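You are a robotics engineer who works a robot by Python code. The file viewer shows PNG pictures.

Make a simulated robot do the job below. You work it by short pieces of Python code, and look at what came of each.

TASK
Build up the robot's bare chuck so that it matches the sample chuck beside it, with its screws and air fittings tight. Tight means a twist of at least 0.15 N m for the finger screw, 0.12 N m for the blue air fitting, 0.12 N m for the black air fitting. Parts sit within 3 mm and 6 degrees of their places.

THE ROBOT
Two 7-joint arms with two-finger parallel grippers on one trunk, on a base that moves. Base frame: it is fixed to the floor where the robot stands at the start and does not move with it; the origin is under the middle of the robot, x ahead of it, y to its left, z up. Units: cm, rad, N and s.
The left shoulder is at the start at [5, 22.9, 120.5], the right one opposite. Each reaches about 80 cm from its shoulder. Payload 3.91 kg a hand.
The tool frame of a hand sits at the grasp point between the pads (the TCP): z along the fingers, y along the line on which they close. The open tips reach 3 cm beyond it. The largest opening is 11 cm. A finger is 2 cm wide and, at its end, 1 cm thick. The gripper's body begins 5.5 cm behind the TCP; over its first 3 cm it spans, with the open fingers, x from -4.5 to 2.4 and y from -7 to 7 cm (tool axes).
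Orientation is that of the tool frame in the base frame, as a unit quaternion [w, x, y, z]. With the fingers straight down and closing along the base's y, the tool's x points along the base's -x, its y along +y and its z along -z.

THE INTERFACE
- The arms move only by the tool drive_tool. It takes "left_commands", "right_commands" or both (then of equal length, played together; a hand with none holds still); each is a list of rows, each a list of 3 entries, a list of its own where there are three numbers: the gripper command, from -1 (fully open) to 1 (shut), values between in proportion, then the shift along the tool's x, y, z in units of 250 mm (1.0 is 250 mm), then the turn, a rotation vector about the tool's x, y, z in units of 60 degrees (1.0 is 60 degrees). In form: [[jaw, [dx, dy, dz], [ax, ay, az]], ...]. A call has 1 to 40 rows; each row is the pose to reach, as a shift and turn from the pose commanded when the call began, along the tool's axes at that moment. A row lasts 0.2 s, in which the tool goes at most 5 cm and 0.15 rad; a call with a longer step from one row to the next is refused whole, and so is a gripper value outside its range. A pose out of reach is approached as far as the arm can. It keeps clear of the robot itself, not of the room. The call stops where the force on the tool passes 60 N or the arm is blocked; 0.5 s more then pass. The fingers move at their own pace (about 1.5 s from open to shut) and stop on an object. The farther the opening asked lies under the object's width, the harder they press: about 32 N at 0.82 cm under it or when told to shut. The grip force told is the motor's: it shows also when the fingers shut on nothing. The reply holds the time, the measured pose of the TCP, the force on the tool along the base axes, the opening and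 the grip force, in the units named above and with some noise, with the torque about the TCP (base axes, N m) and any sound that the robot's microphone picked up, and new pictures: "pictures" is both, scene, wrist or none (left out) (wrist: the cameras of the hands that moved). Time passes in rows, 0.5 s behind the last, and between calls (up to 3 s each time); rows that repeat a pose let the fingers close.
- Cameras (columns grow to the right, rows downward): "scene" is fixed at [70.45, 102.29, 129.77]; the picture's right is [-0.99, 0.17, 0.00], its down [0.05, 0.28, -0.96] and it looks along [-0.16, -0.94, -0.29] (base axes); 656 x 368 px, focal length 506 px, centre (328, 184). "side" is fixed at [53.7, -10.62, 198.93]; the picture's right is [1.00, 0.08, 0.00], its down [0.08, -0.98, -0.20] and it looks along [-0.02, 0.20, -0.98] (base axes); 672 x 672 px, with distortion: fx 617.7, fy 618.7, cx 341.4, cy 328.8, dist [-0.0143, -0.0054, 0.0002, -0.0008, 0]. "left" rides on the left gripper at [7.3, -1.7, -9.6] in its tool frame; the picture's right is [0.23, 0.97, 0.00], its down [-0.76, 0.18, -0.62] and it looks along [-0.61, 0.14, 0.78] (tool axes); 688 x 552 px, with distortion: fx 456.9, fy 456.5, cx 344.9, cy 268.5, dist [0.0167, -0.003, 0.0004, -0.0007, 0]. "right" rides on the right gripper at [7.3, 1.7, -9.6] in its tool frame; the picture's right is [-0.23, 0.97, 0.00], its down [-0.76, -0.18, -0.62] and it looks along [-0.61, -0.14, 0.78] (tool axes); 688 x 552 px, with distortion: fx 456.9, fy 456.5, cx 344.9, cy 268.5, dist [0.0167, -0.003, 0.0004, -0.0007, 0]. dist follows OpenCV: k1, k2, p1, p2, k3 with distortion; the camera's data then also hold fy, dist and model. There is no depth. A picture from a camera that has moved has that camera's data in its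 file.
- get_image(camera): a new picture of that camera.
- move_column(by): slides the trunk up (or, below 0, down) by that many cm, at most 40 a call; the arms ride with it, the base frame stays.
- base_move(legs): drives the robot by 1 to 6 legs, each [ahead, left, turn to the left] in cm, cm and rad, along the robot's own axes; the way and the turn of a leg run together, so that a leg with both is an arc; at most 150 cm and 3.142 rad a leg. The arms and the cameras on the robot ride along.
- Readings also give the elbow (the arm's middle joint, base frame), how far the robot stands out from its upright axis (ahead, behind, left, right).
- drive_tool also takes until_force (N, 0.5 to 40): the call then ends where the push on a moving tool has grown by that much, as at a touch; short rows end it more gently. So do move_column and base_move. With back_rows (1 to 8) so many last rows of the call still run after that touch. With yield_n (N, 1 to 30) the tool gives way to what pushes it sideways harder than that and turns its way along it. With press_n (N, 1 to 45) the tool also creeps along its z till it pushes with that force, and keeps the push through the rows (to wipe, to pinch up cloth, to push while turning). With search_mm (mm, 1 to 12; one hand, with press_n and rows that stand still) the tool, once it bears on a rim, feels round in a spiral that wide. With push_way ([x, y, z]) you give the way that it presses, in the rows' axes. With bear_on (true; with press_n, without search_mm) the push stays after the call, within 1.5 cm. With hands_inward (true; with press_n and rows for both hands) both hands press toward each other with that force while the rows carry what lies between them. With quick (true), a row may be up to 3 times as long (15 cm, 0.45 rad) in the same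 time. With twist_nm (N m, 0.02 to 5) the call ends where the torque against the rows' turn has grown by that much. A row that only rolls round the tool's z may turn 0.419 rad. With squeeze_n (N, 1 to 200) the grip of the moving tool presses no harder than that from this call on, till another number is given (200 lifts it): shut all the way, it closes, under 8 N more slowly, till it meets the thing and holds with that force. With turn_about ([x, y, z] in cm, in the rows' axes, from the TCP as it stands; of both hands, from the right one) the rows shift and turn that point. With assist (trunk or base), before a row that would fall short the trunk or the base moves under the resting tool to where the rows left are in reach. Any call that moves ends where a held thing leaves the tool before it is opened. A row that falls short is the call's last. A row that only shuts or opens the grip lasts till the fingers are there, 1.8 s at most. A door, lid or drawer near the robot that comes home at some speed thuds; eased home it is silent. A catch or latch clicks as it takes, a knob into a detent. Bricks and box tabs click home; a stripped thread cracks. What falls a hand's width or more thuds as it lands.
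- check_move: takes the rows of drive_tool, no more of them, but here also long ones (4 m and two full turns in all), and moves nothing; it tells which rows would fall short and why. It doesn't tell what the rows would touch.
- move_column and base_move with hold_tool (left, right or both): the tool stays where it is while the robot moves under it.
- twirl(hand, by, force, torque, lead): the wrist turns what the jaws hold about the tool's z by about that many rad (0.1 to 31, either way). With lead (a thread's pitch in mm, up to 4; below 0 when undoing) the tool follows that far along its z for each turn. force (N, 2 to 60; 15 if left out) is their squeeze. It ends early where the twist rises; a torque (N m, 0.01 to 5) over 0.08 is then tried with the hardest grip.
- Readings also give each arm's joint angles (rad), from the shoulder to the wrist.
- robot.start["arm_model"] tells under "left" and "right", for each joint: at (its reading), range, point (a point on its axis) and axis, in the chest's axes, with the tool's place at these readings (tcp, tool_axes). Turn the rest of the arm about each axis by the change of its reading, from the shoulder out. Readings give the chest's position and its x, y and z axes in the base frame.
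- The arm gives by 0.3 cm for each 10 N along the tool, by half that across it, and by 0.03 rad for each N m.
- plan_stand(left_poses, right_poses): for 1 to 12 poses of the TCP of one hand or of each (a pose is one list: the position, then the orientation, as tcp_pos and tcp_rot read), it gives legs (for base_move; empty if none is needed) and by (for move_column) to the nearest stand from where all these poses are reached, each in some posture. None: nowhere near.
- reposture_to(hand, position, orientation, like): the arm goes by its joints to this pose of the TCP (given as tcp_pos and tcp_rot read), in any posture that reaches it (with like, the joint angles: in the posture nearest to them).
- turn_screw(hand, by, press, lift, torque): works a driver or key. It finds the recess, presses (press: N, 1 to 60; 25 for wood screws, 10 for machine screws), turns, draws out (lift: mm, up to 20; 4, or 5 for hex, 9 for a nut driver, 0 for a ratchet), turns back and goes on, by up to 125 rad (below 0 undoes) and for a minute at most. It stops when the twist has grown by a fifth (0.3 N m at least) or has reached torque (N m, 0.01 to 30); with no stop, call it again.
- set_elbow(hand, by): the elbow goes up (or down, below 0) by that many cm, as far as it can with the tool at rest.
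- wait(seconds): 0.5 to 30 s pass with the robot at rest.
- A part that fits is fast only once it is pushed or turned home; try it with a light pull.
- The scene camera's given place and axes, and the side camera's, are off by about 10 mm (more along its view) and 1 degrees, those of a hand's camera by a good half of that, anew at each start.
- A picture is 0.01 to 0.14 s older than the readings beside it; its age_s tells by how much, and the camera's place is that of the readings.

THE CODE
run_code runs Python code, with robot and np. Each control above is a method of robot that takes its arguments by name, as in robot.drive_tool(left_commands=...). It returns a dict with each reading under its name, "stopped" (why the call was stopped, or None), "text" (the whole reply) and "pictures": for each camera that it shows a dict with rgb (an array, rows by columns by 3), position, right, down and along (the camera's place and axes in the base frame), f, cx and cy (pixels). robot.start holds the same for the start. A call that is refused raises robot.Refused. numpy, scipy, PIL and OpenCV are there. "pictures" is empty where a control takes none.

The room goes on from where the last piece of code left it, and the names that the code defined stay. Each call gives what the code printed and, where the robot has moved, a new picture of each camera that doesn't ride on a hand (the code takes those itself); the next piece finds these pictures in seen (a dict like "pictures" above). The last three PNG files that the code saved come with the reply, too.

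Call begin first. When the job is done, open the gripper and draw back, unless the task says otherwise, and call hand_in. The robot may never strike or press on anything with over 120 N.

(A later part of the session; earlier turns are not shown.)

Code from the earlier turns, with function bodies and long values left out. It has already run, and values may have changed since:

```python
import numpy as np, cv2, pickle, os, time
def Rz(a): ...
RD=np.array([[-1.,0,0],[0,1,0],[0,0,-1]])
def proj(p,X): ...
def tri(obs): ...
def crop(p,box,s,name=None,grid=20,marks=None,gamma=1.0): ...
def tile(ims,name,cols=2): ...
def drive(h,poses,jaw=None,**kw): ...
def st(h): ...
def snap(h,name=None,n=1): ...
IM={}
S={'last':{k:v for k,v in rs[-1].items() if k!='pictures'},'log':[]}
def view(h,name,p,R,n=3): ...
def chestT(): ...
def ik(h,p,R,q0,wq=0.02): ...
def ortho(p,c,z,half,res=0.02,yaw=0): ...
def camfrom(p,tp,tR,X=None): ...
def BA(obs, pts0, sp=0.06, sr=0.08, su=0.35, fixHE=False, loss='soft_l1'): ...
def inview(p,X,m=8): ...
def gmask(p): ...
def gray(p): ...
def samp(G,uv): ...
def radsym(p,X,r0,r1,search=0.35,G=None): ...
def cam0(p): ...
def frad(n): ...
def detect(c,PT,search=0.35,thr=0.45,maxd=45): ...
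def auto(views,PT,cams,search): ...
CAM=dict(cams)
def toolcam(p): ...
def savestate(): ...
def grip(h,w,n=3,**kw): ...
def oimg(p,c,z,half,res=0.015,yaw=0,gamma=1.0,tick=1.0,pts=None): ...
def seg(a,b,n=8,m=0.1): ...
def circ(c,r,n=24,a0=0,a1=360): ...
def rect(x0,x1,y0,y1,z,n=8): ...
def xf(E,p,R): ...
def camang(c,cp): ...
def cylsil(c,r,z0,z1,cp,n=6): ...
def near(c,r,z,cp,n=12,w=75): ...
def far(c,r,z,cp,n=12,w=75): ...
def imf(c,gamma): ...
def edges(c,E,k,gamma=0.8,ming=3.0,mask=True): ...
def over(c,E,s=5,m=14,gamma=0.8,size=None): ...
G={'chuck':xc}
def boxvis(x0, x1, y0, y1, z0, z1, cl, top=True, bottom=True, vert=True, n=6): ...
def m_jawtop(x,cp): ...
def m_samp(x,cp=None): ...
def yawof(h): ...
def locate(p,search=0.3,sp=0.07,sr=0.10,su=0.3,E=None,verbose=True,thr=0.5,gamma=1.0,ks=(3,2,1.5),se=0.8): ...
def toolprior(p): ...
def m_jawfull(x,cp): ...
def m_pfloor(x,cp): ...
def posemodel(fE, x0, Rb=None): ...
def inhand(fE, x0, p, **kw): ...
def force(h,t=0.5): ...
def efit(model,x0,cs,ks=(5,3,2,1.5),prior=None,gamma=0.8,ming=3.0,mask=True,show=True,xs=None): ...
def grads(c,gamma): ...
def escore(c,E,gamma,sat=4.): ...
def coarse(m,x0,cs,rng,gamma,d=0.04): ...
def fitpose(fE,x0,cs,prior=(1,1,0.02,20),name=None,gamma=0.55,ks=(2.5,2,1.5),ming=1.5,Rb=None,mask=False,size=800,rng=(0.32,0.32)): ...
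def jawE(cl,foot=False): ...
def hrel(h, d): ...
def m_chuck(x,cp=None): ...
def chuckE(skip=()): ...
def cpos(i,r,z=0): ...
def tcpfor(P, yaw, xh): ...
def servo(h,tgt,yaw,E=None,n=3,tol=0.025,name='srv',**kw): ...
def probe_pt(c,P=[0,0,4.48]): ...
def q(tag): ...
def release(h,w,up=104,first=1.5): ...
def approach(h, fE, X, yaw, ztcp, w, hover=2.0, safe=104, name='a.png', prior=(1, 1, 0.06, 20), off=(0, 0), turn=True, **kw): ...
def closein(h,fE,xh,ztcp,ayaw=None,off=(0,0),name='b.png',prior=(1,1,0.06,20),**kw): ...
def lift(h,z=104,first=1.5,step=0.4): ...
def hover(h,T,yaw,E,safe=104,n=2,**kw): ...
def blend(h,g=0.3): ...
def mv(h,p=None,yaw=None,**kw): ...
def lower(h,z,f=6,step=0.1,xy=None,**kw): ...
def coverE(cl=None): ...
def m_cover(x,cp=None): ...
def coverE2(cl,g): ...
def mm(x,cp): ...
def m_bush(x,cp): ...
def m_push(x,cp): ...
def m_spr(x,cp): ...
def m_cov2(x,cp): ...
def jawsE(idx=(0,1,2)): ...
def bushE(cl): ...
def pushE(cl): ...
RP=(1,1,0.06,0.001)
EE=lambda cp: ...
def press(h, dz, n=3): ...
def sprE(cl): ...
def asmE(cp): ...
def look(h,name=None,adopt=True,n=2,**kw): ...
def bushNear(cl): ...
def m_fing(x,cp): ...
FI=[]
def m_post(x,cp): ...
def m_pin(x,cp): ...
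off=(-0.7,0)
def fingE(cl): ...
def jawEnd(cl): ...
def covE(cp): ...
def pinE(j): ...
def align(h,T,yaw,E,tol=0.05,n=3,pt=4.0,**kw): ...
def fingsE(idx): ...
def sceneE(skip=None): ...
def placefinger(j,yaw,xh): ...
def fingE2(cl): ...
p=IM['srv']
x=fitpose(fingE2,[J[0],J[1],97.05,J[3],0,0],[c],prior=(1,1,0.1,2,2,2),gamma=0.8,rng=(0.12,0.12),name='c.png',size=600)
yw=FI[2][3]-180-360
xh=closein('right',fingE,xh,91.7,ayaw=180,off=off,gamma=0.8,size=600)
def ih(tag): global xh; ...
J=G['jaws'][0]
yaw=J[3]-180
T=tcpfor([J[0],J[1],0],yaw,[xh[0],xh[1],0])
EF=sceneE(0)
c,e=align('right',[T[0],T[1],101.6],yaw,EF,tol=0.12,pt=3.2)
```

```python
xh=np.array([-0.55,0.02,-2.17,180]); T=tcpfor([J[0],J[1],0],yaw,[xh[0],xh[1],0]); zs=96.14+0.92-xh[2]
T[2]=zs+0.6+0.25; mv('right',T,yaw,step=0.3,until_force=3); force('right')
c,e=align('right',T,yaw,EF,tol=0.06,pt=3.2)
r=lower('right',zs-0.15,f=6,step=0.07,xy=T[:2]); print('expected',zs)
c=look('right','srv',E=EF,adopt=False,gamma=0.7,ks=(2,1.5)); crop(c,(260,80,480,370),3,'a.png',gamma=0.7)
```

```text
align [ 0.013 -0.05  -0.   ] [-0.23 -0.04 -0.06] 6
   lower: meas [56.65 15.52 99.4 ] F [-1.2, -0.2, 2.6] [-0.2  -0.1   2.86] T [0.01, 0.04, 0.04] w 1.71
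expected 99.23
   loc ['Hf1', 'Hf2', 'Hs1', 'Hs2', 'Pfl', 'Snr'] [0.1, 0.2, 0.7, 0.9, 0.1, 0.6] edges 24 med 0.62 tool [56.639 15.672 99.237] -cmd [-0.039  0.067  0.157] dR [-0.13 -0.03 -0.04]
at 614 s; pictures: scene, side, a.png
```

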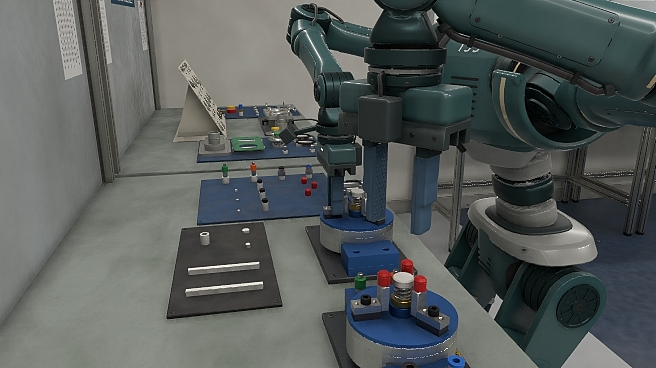

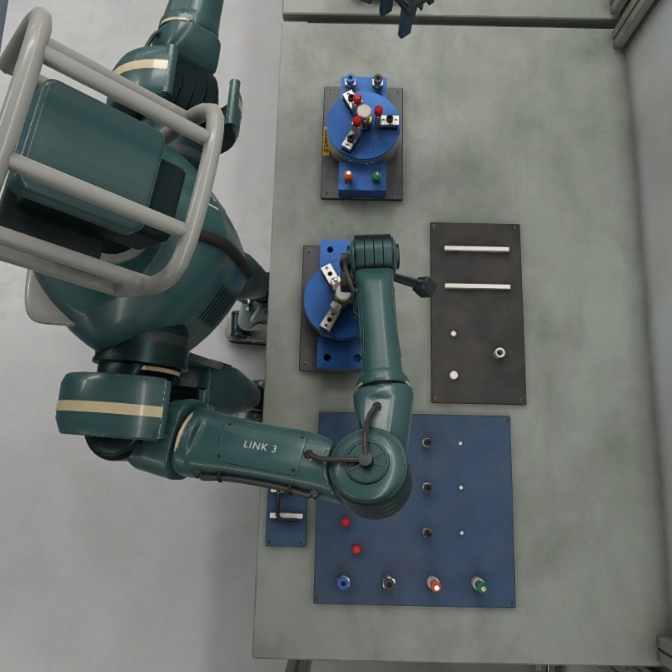

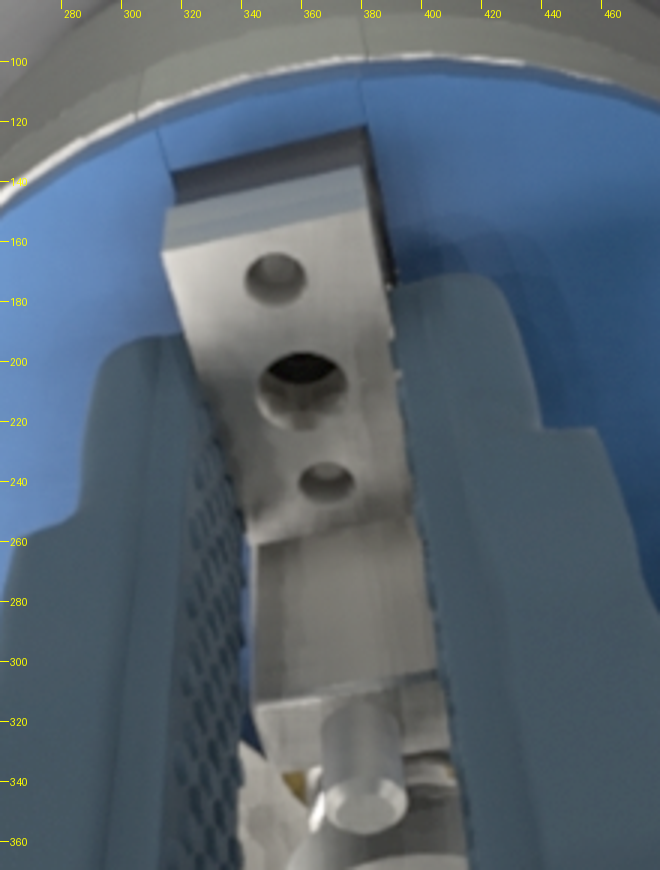

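```python
release('right',2.8,up=107,first=1.5); G['fingA'][0]=np.array([57.2,15.64,97.05,2.6])
cs=[]
for nm,pp,yw in(('E3',[55,15.5,107.5],-177),('E4',[52,17.5,107.5],-60),('E5',[51.5,13.5,107.5],60)):
    mv('right',pp,yw,w=9); force('right'); cs.append(look('right',nm,E=covE,gamma=0.7,ks=(2,1.5)))
for i in range(3):
    x=fitpose(fingE2,[*G['fingA'][i][:4],0,0],cs,prior=(1,1,1,2,2,2),gamma=0.8,rng=(0.08,0.08),mask=True); G['fingA'][i]=x[:4]
tile([crop(c,(150,0,600,330),2,marks=proj(c,fingsE([0,1,2])[:,:3])) for c in cs],'a.png'); savestate()
tile([crop(CAM['X3'],(295,110,370,200),6,gamma=0.7),crop(CAM['X3'],(420,90,495,180),6,gamma=0.7),crop(CAM['X4'],(315,80,390,210),4.5,gamma=0.7),crop(CAM['X4'],(440,50,515,200),4,gamma=0.7),crop(CAM['X4'],(270,0,345,105),5.5,gamma=0.6),crop(CAM['X3'],(325,50,400,115),6,gamma=0.7)],'b.png',4)
```

```text
loc ['Hf2', 'Hs2', 'Pfl', 'Pnl', 'Snr'] [0.1, 1.7, 0.2, 0.2, 0.4] edges 37 med 0.37 tool [ 55.045  15.531 107.507] -cmd [0.045 0.031 0.007] dR [-0.17 -0.03  0.16]
   loc ['Cnr', 'Hs1', 'Hs2', 'Pfr', 'Pnr', 'Tnl'] [0.3, 0.4, 0.7, 0.3, 0.7, 0.1] edges 35 med 0.37 tool [ 52.114  17.457 107.536] -cmd [ 0.114 -0.043  0.036] dR [-0.12 -0.1  -0.2 ]
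   loc ['Cnl', 'Hf1', 'Hf2', 'Hs2', 'Pfl', 'Pfr', 'Sfr'] [0.1, 0.7, 0.5, 1.3, 0.3, 1.3, 0.3] edges 38 med 0.23 tool [ 51.451  13.492 107.493] -cmd [-0.019 -0.002 -0.007] dR [0.08 0.   0.01]
   fit [57.225, 15.679, 97.117, 2.42, -0.51, -0.241] n 274 med 0.44 in 0.63
   fit [50.103, 19.305, 97.056, 122.838, 0.394, -0.46] n 279 med 0.48 in 0.69
   fit [50.604, 11.271, 97.068, 243.381, 0.307, -0.098] n 274 med 0.31 in 0.78
at 630 s; pictures: scene, side, a.png, b.png
```

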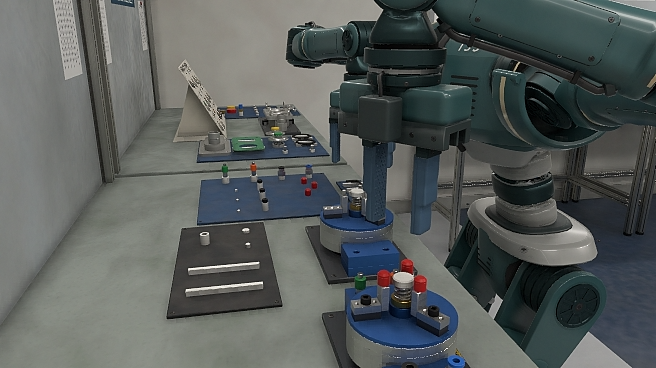

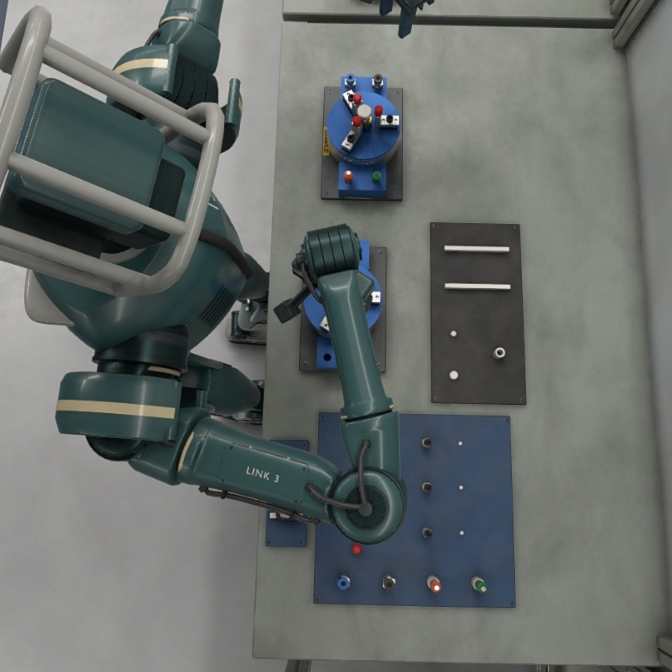

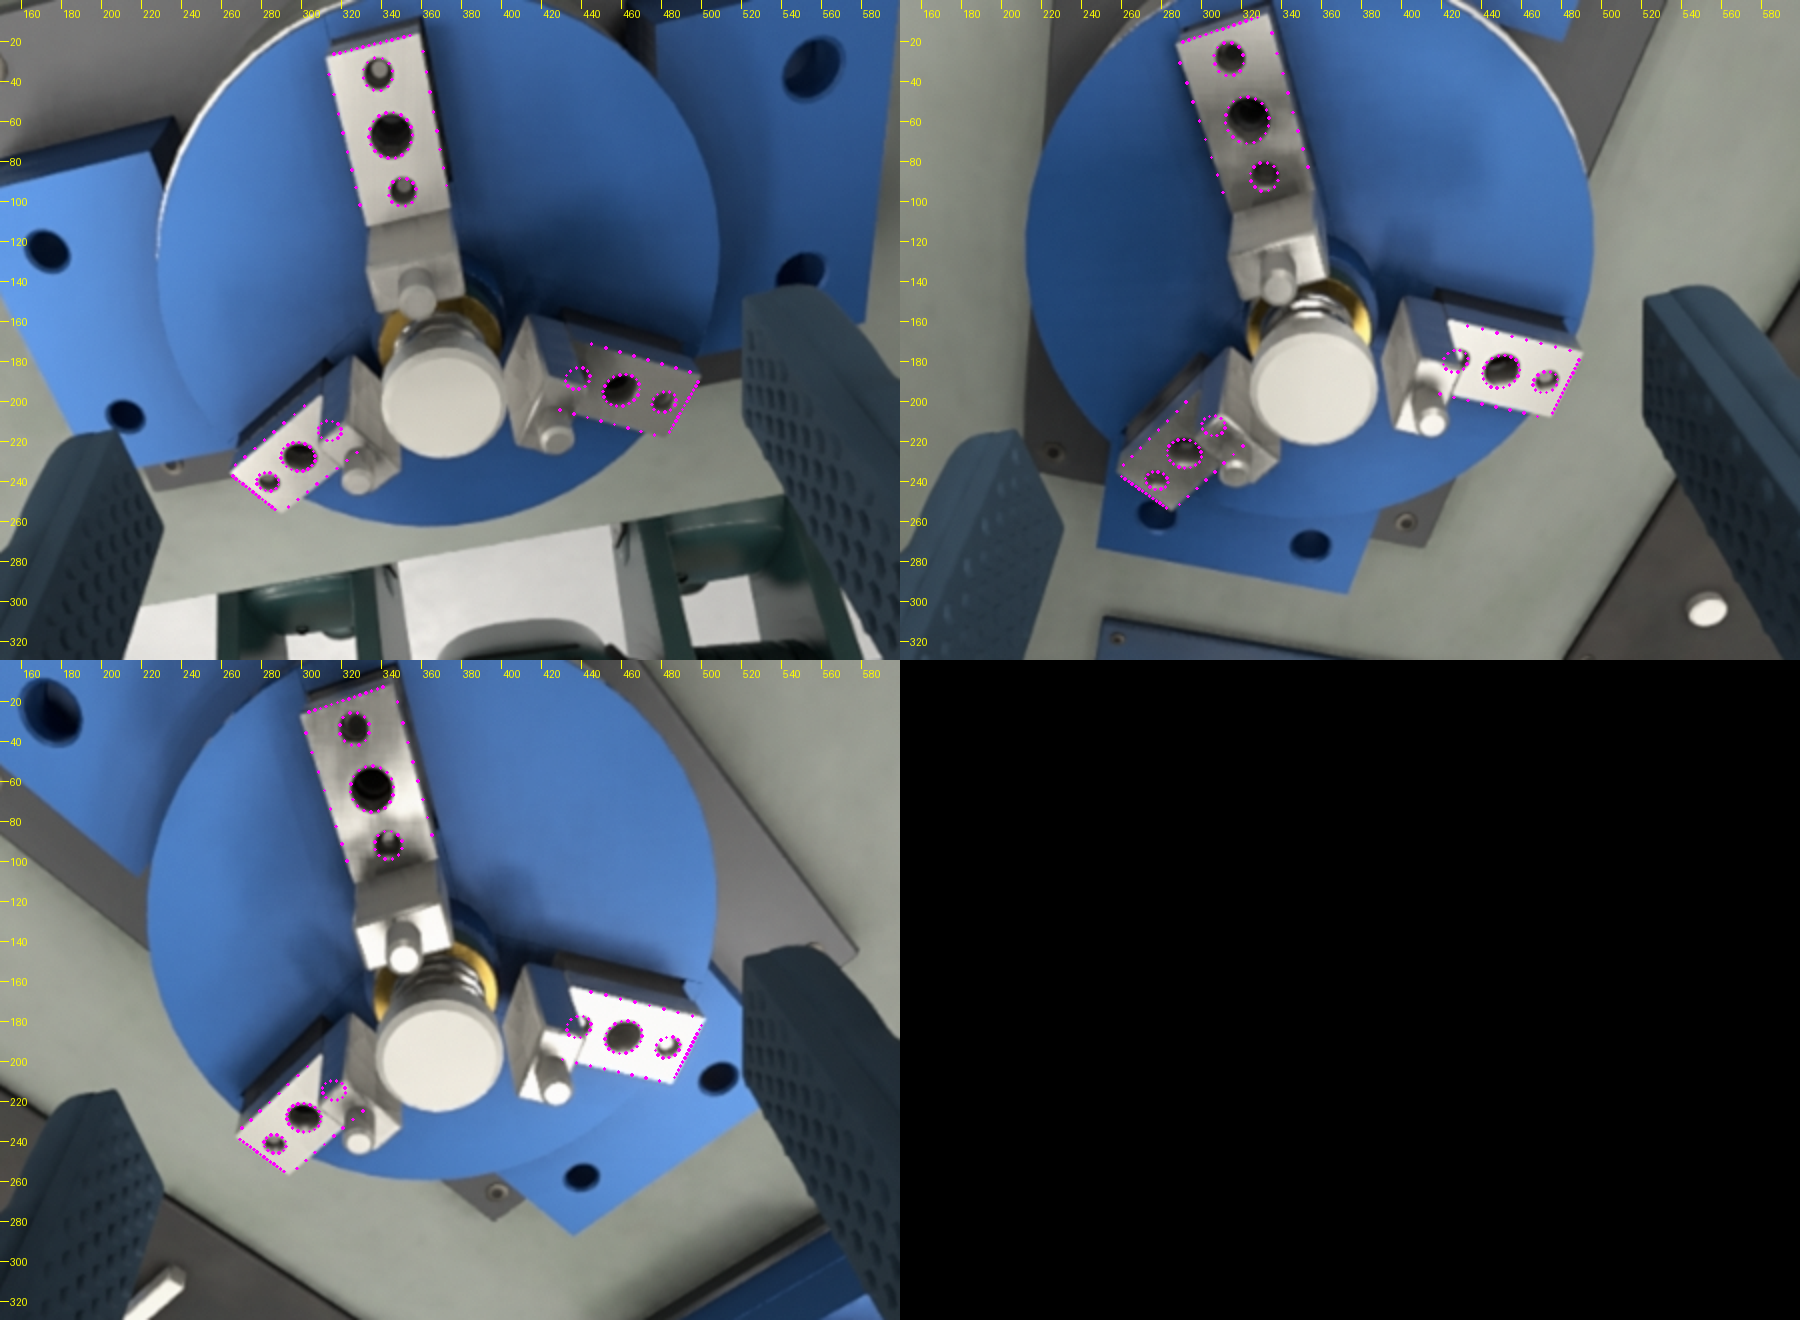

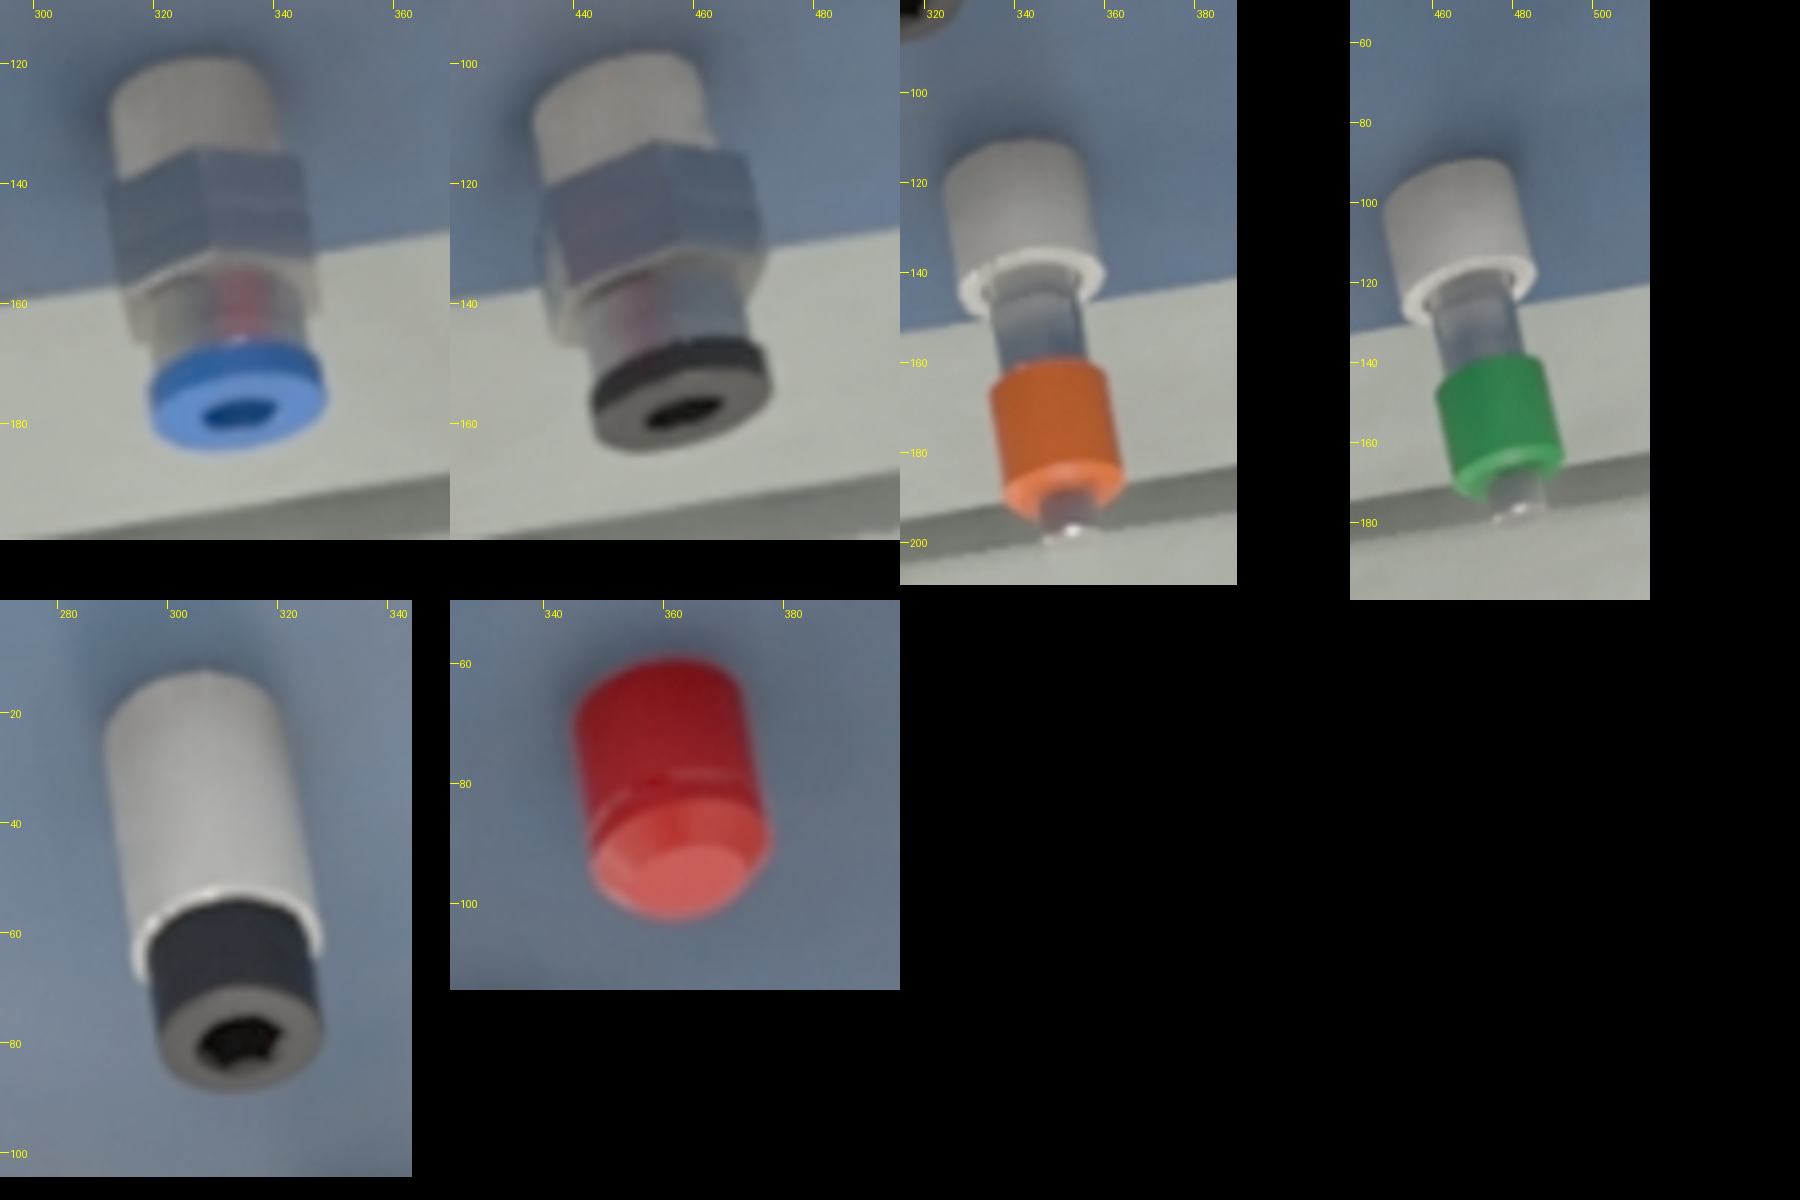

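```python
t13=lambda u,v:(u/1.3-.1,v/1.3-.1)
tp={}
tp['blue']=tri([(CAM['X3'],(334.3,178.3)),(CAM['T3'],t13(275,209)),(CAM['T4'],t13(313,313)),(CAM['T5'],t13(553,262))])
tp['black']=tri([(CAM['X3'],(458.5,158.5)),(CAM['T0'],t13(212,92)),(CAM['T4'],t13(446,340)),(CAM['T5'],t13(680,158))])
tp['orange']=tri([(CAM['X4'],(352.5,199.5)),(CAM['T0'],t13(290,279)),(CAM['T4'],t13(575,384)),(CAM['T5'],t13(870,34))])
tp['green']=tri([(CAM['X4'],(482.5,178.5)),(CAM['T0'],t13(355,400)),(CAM['T4'],t13(695,406))])
tp['s0']=tri([(CAM['T0'],t13(833,81)),(CAM['T1'],t13(523,116)),(CAM['V2'],t13(714,159))])
tp['s1']=tri([(CAM['T0'],t13(637,137)),(CAM['T1'],t13(344,166)),(CAM['T4'],t13(676,83))])
tp['s2']=tri([(CAM['X4'],(313,79.5)),(CAM['T0'],t13(462,186)),(CAM['T4'],t13(605,232))])
tp['c0']=tri([(CAM['T2'],t13(338,219)),(CAM['T3'],t13(626,158)),(CAM['T4'],t13(420,30))])
tp['c1']=tri([(CAM['T2'],t13(207,199)),(CAM['T3'],t13(495,135)),(CAM['T4'],t13(345,134))])
tp['c2']=tri([(CAM['X3'],(362,96.5)),(CAM['T3'],t13(410,202)),(CAM['T4'],t13(371,224))])
for k,v in tp.items(): print(k,v)
def m_ports(x,cp):
    cx,cy,a,z,d,s,rs,rf,y0,y1,w=x; E=[]
    for sg,r in((-1,rs),(1,rf)):
        E+=[circ((-s/2,sg*d,0),r,16),circ((s/2,sg*d,0),r,16),seg((-w/2,sg*y1,0),(w/2,sg*y1,0),10),seg((-w/2,sg*y0,0),(-w/2,sg*y1,0),8),seg((w/2,sg*y0,0),(w/2,sg*y1,0),8)]
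    return xf(np.vstack(E),(cx,cy,z),Rz(a))
vs=['W0','W1','W2','W3','X1','A2','A3','A4','C3','C4','E3','E4','E5','U4','U7']
xo=efit(m_ports,[52.62,15.43,2.8,92.5,9.8,5.2,0.66,0.62,7.5,12.0,4.4*2],[CAM[v] for v in vs],gamma=0.7,ks=(5,3,2,1.5))
tile([over(CAM[v],m_ports(xo,None),size=900) for v in('E3','U4')],'a.png')
```

```text
blue (array([ 55.874, -31.489,  92.04 ]), [[-0.1, 0.3], [0.5, -0.8], [0.0, 0.1], [0.6, -0.1]])
black (array([ 63.369, -31.132,  92.055]), [[-0.4, 0.1], [1.1, -0.6], [-0.0, -0.1], [1.1, 0.4]])
orange (array([ 70.848, -30.778,  93.785]), [[-0.3, -0.1], [0.3, -0.5], [-0.1, 0.4], [0.9, -0.5]])
green (array([ 78.333, -30.373,  93.771]), [[-1.3, -0.7], [0.2, -0.5], [1.2, 1.1]])
s0 (array([68.806, -7.853, 90.995]), [[-1.0, 1.2], [1.1, -1.8], [0.2, 0.6]])
s1 (array([ 69.136, -15.352,  91.134]), [[0.0, -0.1], [0.2, -0.2], [0.1, 0.3]])
s2 (array([ 69.456, -22.8  ,  91.235]), [[-1.4, -1.3], [0.4, -1.1], [1.2, 1.7]])
c0 (array([ 57.92 , -16.785,  89.854]), [[0.0, 1.3], [-0.1, -1.5], [0.2, -0.2]])
c1 (array([ 55.625, -22.09 ,  89.974]), [[-0.0, 1.3], [-0.3, -1.4], [0.2, -0.4]])
c2 (array([ 57.738, -26.33 ,  90.121]), [[0.7, -0.6], [0.0, 0.5], [-0.9, -0.0]])
   fit [52.62, 15.463, 2.826, 92.536, 9.792, 5.214, 0.622, 0.558, 7.991, 11.599, 8.817] n 1106 med 0.33 in 0.79
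at 630 s; pictures: a.png
```

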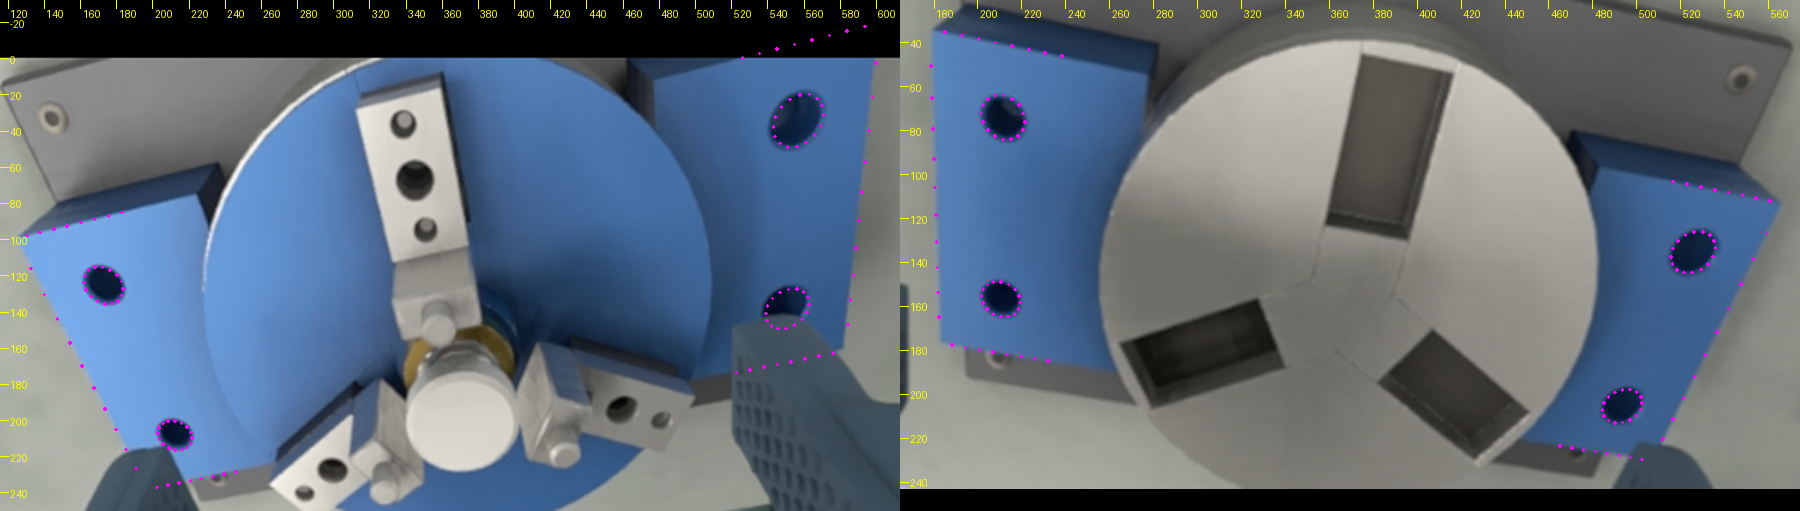

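```python
G['ports']=xo
def m_sens(x,cp):
    cx,cy,z,rb,zb1,zb0,rk,rt=x; c=(cx,cy)
    return np.vstack([cylsil(c,rb,z+zb0,z+zb1-0.1,cp,5),near(c,rb,z+zb0,cp,10,60),far(c,rt,z-0.05,cp,8),cylsil(c,rk,z+zb0-1.0,z+zb0-0.5,cp,3),near(c,rb,z+zb1-0.08,cp,8,60)])
XS={}
for k,vs in(('orange',['X4','T0','T4','T3','X5','V2']),('green',['X4','T0','T4','T3','V2'])):
    XS[k]=efit(m_sens,[*tp[k][0],0.72,-0.55,-1.95,0.53,0.35],[CAM[v] for v in vs],prior=[1,1,.03,1,1,1,1,1],ks=(3,2,1.5))
def m_scr(x,cp):
    cx,cy,z,r,h,rs,zb=x; c=(cx,cy)
    return np.vstack([circ((cx,cy,z),r,16),near(c,r,z-h,cp,8,60),cylsil(c,rs,zb+0.1,z-h-0.1,cp,4),near(c,rs,zb,cp,8,60)])
for k,vs in(('s0',['T0','T1','V2','J0b','X2','T7','B1']),('s1',['T0','T1','T4','X5','J0a','V2']),('s2',['X4','T0','T4','X5','T1','J0b'])):
    XS[k]=efit(m_scr,[*tp[k][0][:2],91.15,0.6,0.75,0.68,88.55],[CAM[v] for v in vs],gamma=0.6,ks=(3,2,1.5),ming=1.5)
def m_cap(x,cp):
    cx,cy,z,r,rt,hc,zb=x; c=(cx,cy)
    return np.vstack([circ((cx,cy,z),rt,14),near(c,r,z-hc,cp,8,60),cylsil(c,r,zb+0.1,z-hc,cp,4),near(c,r,zb,cp,10,70)])
for k,vs in(('c0',['T2','T3','T4','V2','F0a']),('c1',['T2','T3','T4','T5','X3','V2']),('c2',['X3','T2','T3','T4','T5','X4'])):
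    XS[k]=efit(m_cap,[*tp[k][0][:2],90.05,0.7,0.45,0.25,88.55],[CAM[v] for v in vs],gamma=0.8,ks=(3,2,1.5),ming=1.5)
tile([over(CAM[v],m(XS[k],CAM[v]['position']),size=420,gamma=0.6) for m,k,vs in((m_sens,'orange',('X4','T0')),(m_scr,'s2',('X4','T0')),(m_cap,'c2',('X3','T3'))) for v in vs],'a.png',3)
tile([oimg(CAM[v],tp[k][0],90.7,1.8,0.008,gamma=0.6,tick=0.5) for k,vs in(('blue',('T3','T4','T5','X3')),('black',('T0','T4','T5','X3'))) for v in vs],'b.png',4)
```

```text
fit [70.904, -30.808, 93.791, 0.786, -0.715, -2.165, 0.598, 0.391] n 243 med 0.29 in 0.78
   fit [78.385, -30.42, 93.775, 0.77, -0.652, -2.118, 0.587, 0.403] n 182 med 0.26 in 0.92
   fit [68.826, -7.868, 91.178, 0.643, 0.719, 0.729, 88.552] n 241 med 0.26 in 0.82
   fit [69.189, -15.372, 91.149, 0.639, 0.716, 0.721, 88.508] n 200 med 0.33 in 0.82
   fit [69.513, -22.87, 91.237, 0.64, 0.722, 0.715, 88.601] n 240 med 0.42 in 0.72
   fit [57.914, -16.749, 90.208, 0.747, 0.501, 0.309, 88.67] n 159 med 0.28 in 0.92
   fit [55.614, -22.094, 90.169, 0.735, 0.501, 0.3, 88.631] n 219 med 0.22 in 0.93
   fit [57.8, -26.384, 90.192, 0.735, 0.508, 0.298, 88.621] n 235 med 0.28 in 0.87
at 630 s; pictures: a.png, b.png
```

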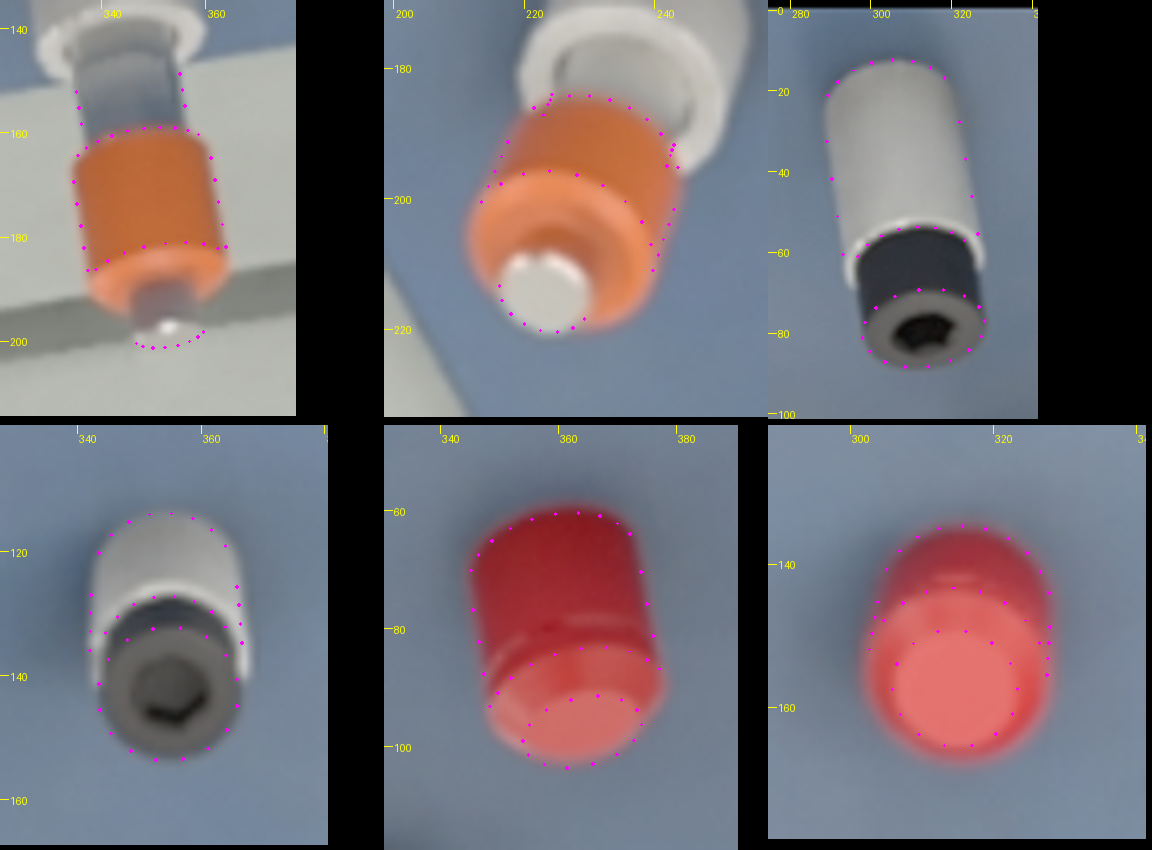

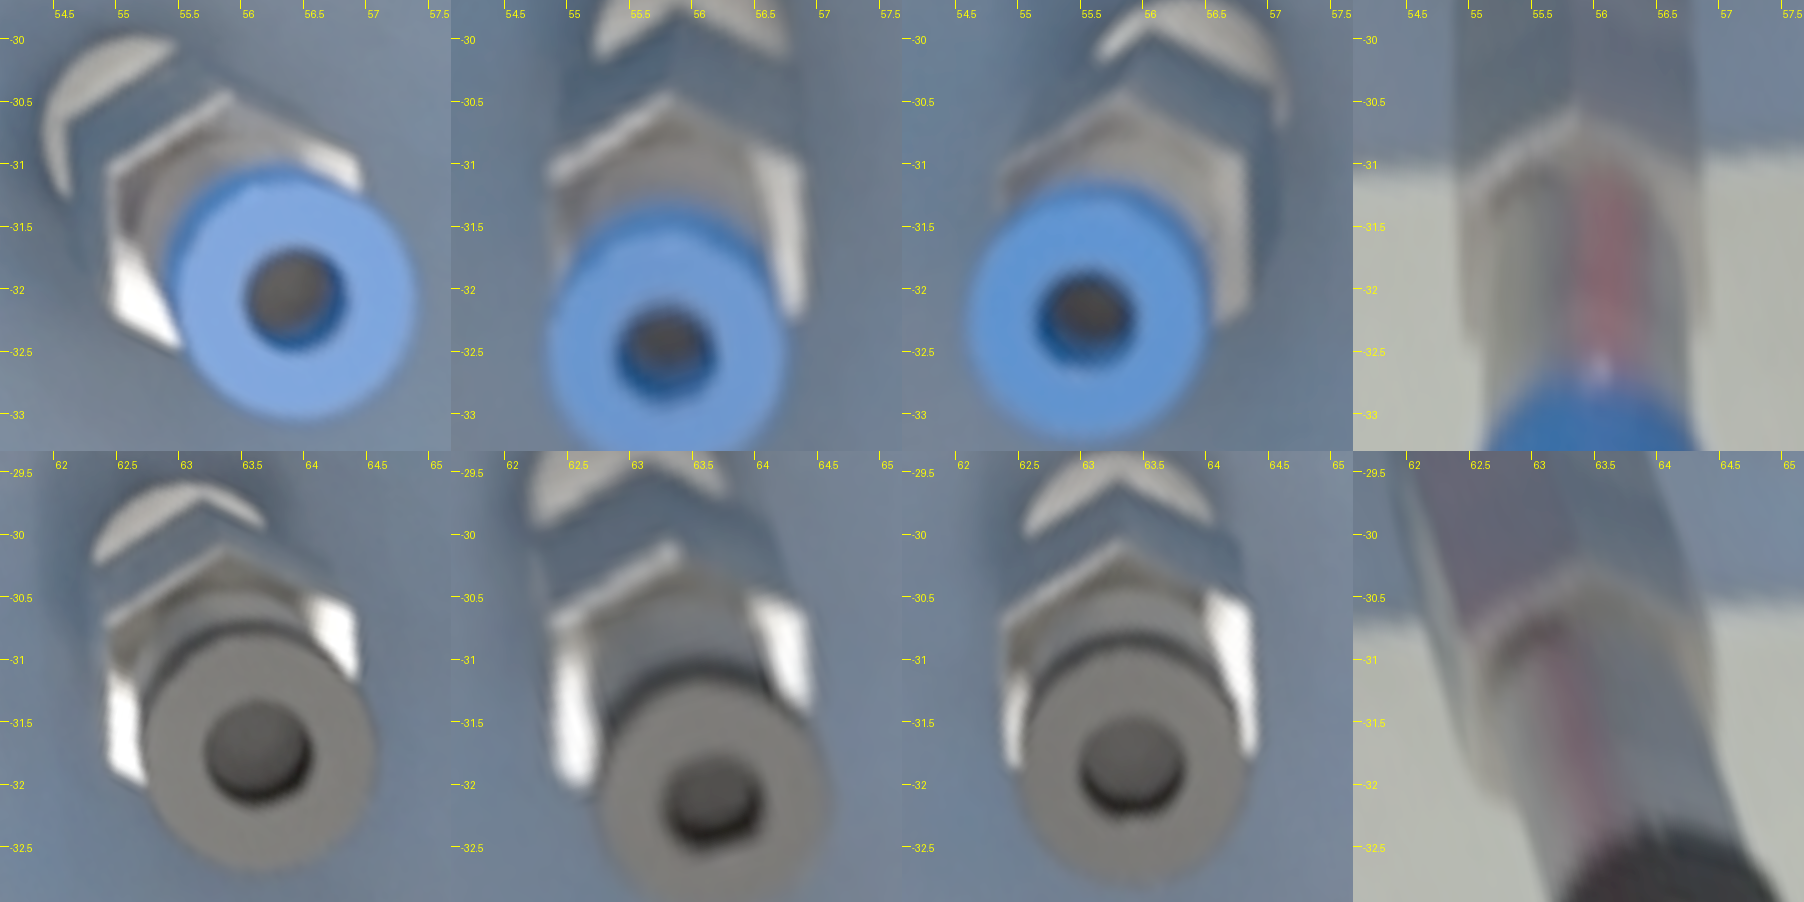

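```python
G['XS']=XS; G['tp']={k:v[0] for k,v in tp.items()}
lib6=r'''
def hexpts(af,z,a0=0): r=af/2/np.cos(np.pi/6); return [(r*np.cos(np.radians(a0+30+60*i)),r*np.sin(np.radians(a0+30+60*i)),z) for i in range(7)]
def fitE(cl): return np.vstack([circ((0,0,0),0.89,28),circ((0,0,0),0.39,14),near((0,0),0.89,-0.38,cl,10,60)])
def portsE(skip=()):
    cx,cy,a,z,d,s,rs,rf,y0,y1,w=G['ports']; cy=15.445; E=[]
    for sg,r,nm in((-1,0.66,'Hs'),(1,0.6,'Hf')):
        E+=[seg((-w/2,sg*y1,0),(w/2,sg*y1,0),20),seg((-w/2,sg*7.5,0),(-w/2,sg*y1,0),12),seg((w/2,sg*7.5,0),(w/2,sg*y1,0),12)]
    return xf(np.vstack(E),(cx,cy,z),Rz(a))
def port(nm):
    cx,cy,a,z,d,s=G['ports'][:6]; cy=15.445
    return np.array([cx,cy,z])+Rz(a)@np.array([{'1':-s/2,'2':s/2}[nm[2]],{'s':-d,'f':d}[nm[1]],0])
def sensE(cl): return np.vstack([cylsil((0,0),0.775,-2.1,-0.8,cl,5),near((0,0),0.775,-2.13,cl,12,60),far((0,0),0.39,-0.05,cl,10),near((0,0),0.775,-0.76,cl,10,60),far((0,0),0.74,-0.7,cl,10,75)])
def scrE(cl): return np.vstack([circ((0,0,0),0.635,28),near((0,0),0.635,-0.74,cl,10,60)])
def capE(cl): return np.vstack([circ((0,0,0),0.5,16),near((0,0),0.74,-0.3,cl,10,60),cylsil((0,0),0.74,-1.45,-0.35,cl,5),near((0,0),0.74,-1.56,cl,12,70)])
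'''
open('lib6.py','w').write(lib6); exec(lib6); savestate()
print([port(n).round(3) for n in('Hs1','Hs2','Hf1','Hf2')])
mv('right',[56,-10,107],0,w=3.4,hold=0)
xh=approach('right',fitE,[*tp['blue'][0],-27.2],-27.2,92.8,3.4,prior=RP,gamma=0.7,safe=104,hover=3.0,size=600)
xh=closein('right',fitE,xh,92.8,prior=RP,gamma=0.7,size=700)
```

```text
[array([50.499,  5.536, 92.536]), array([55.707,  5.794, 92.536]), array([49.533, 25.096, 92.536]), array([54.741, 25.354, 92.536])]
   fit [-0.08, 0.144, -3.756, 0.0] n 51 med 0.19 in 0.94
   fit [0.114, -0.106, -0.799, -0.0] n 51 med 0.27 in 0.82
right cmd [ 55.85 -31.4   92.8 ] meas [ 55.84 -31.3   92.86] dR [0.14 0.08 0.17] F [0.12, -0.21, -0.16] T [-0.01, -0.02, -0.01] w 3.44 g 0.1 q [1.31, 1.62, -1.61, 1.98, -1.68, 1.29, -2.3] cz 120.5
at 641 s; pictures: scene, side, a.png, b.png
```

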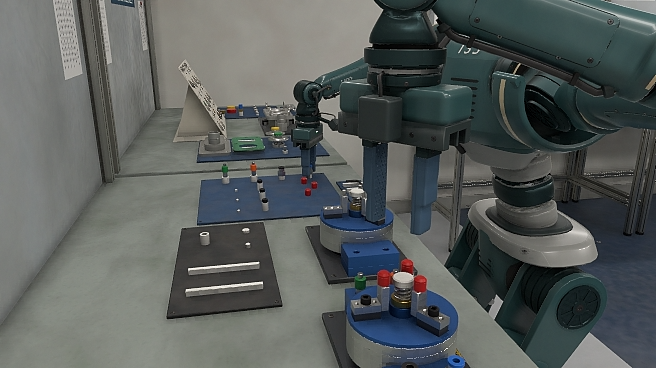

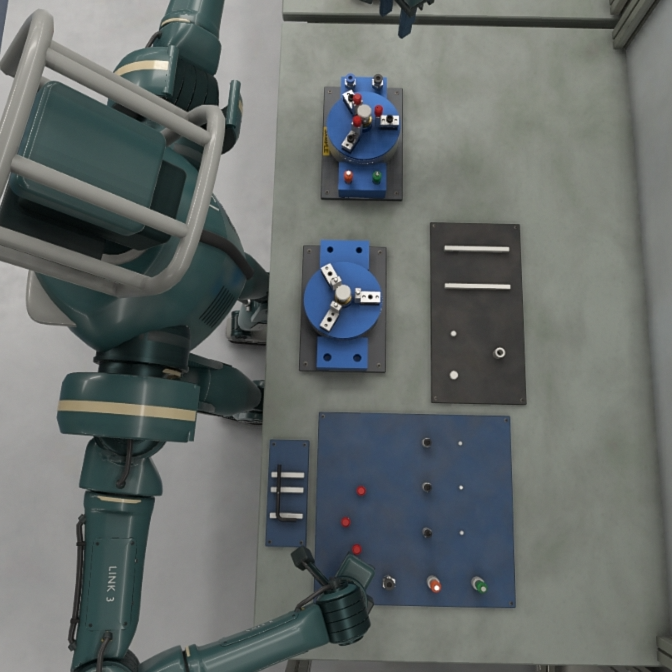

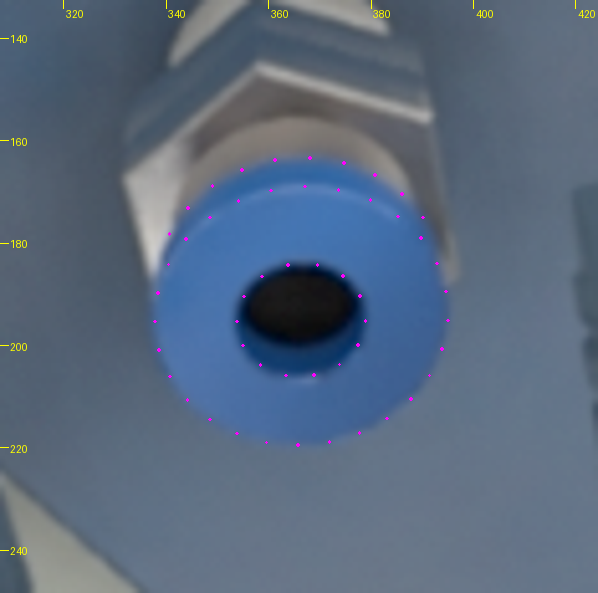

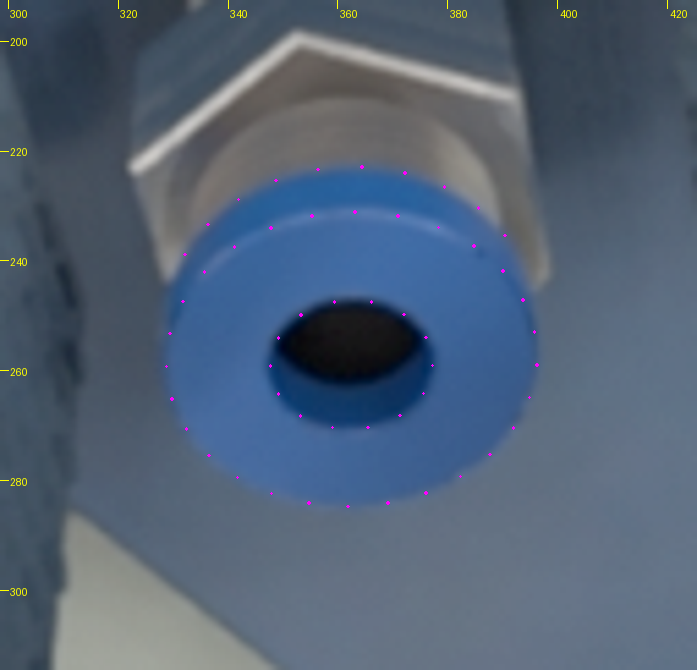

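```python
lib6+=r'''
def centre(h,fE,xh,tol=0.05,n=5,off=(0,0),prior=(1,1,0.04,0.001),**kw):
    z=xh[2]
    for i in range(n):
        e=np.array([xh[0]-off[0],xh[1]-off[1],0])
        if np.hypot(*e[:2])<tol: break
        T=hrel(h,e*(0.8 if i==0 else 0.6)); R=S[h]['R']
        drive(h,[(T+[0,0,0.16],R),(T+[0,0,0.08],R),(T,R),(T,R)]); force(h)
        xh=inhand(fE,[off[0],off[1],z,xh[3]],snap(h,'ci',2),prior=prior,rng=(0.2,0.2),**kw)
    return xh
'''
open('lib6.py','w').write(lib6); exec(lib6)
xh=centre('right',fitE,xh,gamma=0.7)
grip('right',0,4); st('right'); lift('right',105,first=1.6); force('right'); st('right')
p=snap('right','FH',3); xh=inhand(fitE,[0,0,xh[2],0],p,prior=(1,1,0.04,0.001),rng=(0.12,0.12),gamma=0.7)
tc=toolcam(p); crop(p,(290,140,440,300),6,'a.png',gamma=0.6,marks=proj(tc,xf(np.vstack([circ((0,0,-3.4),0.48,16),fitE(RD.T@tc['position'])]),RD@xh[:3],RD)[:,:3]))
```

```text
fit [-0.03, 0.001, -0.8, -0.0] n 51 med 0.33 in 0.82
right cmd [ 55.89 -31.52  92.8 ] meas [ 55.9  -31.49  92.84] dR [0.14 0.08 0.17] F [-0.04, -0.15, -0.01] T [-0.01, 0.0, 0.01] w 1.88 g 32.0 q [1.31, 1.62, -1.6, 1.97, -1.68, 1.3, -2.3] cz 120.5
right cmd [ 55.89 -31.52 105.04] meas [ 55.88 -31.53 105.11] dR [0.1  0.06 0.12] F [0.02, -0.05, -0.08] T [-0.01, 0.02, -0.01] w 1.88 g 32.1 q [1.45, 1.66, -1.34, 2.01, -1.51, 1.67, -2.32] cz 120.5
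   fit [-0.023, 0.006, -0.815, 0.0] n 52 med 0.22 in 0.88
at 649 s; pictures: scene, side, a.png
```

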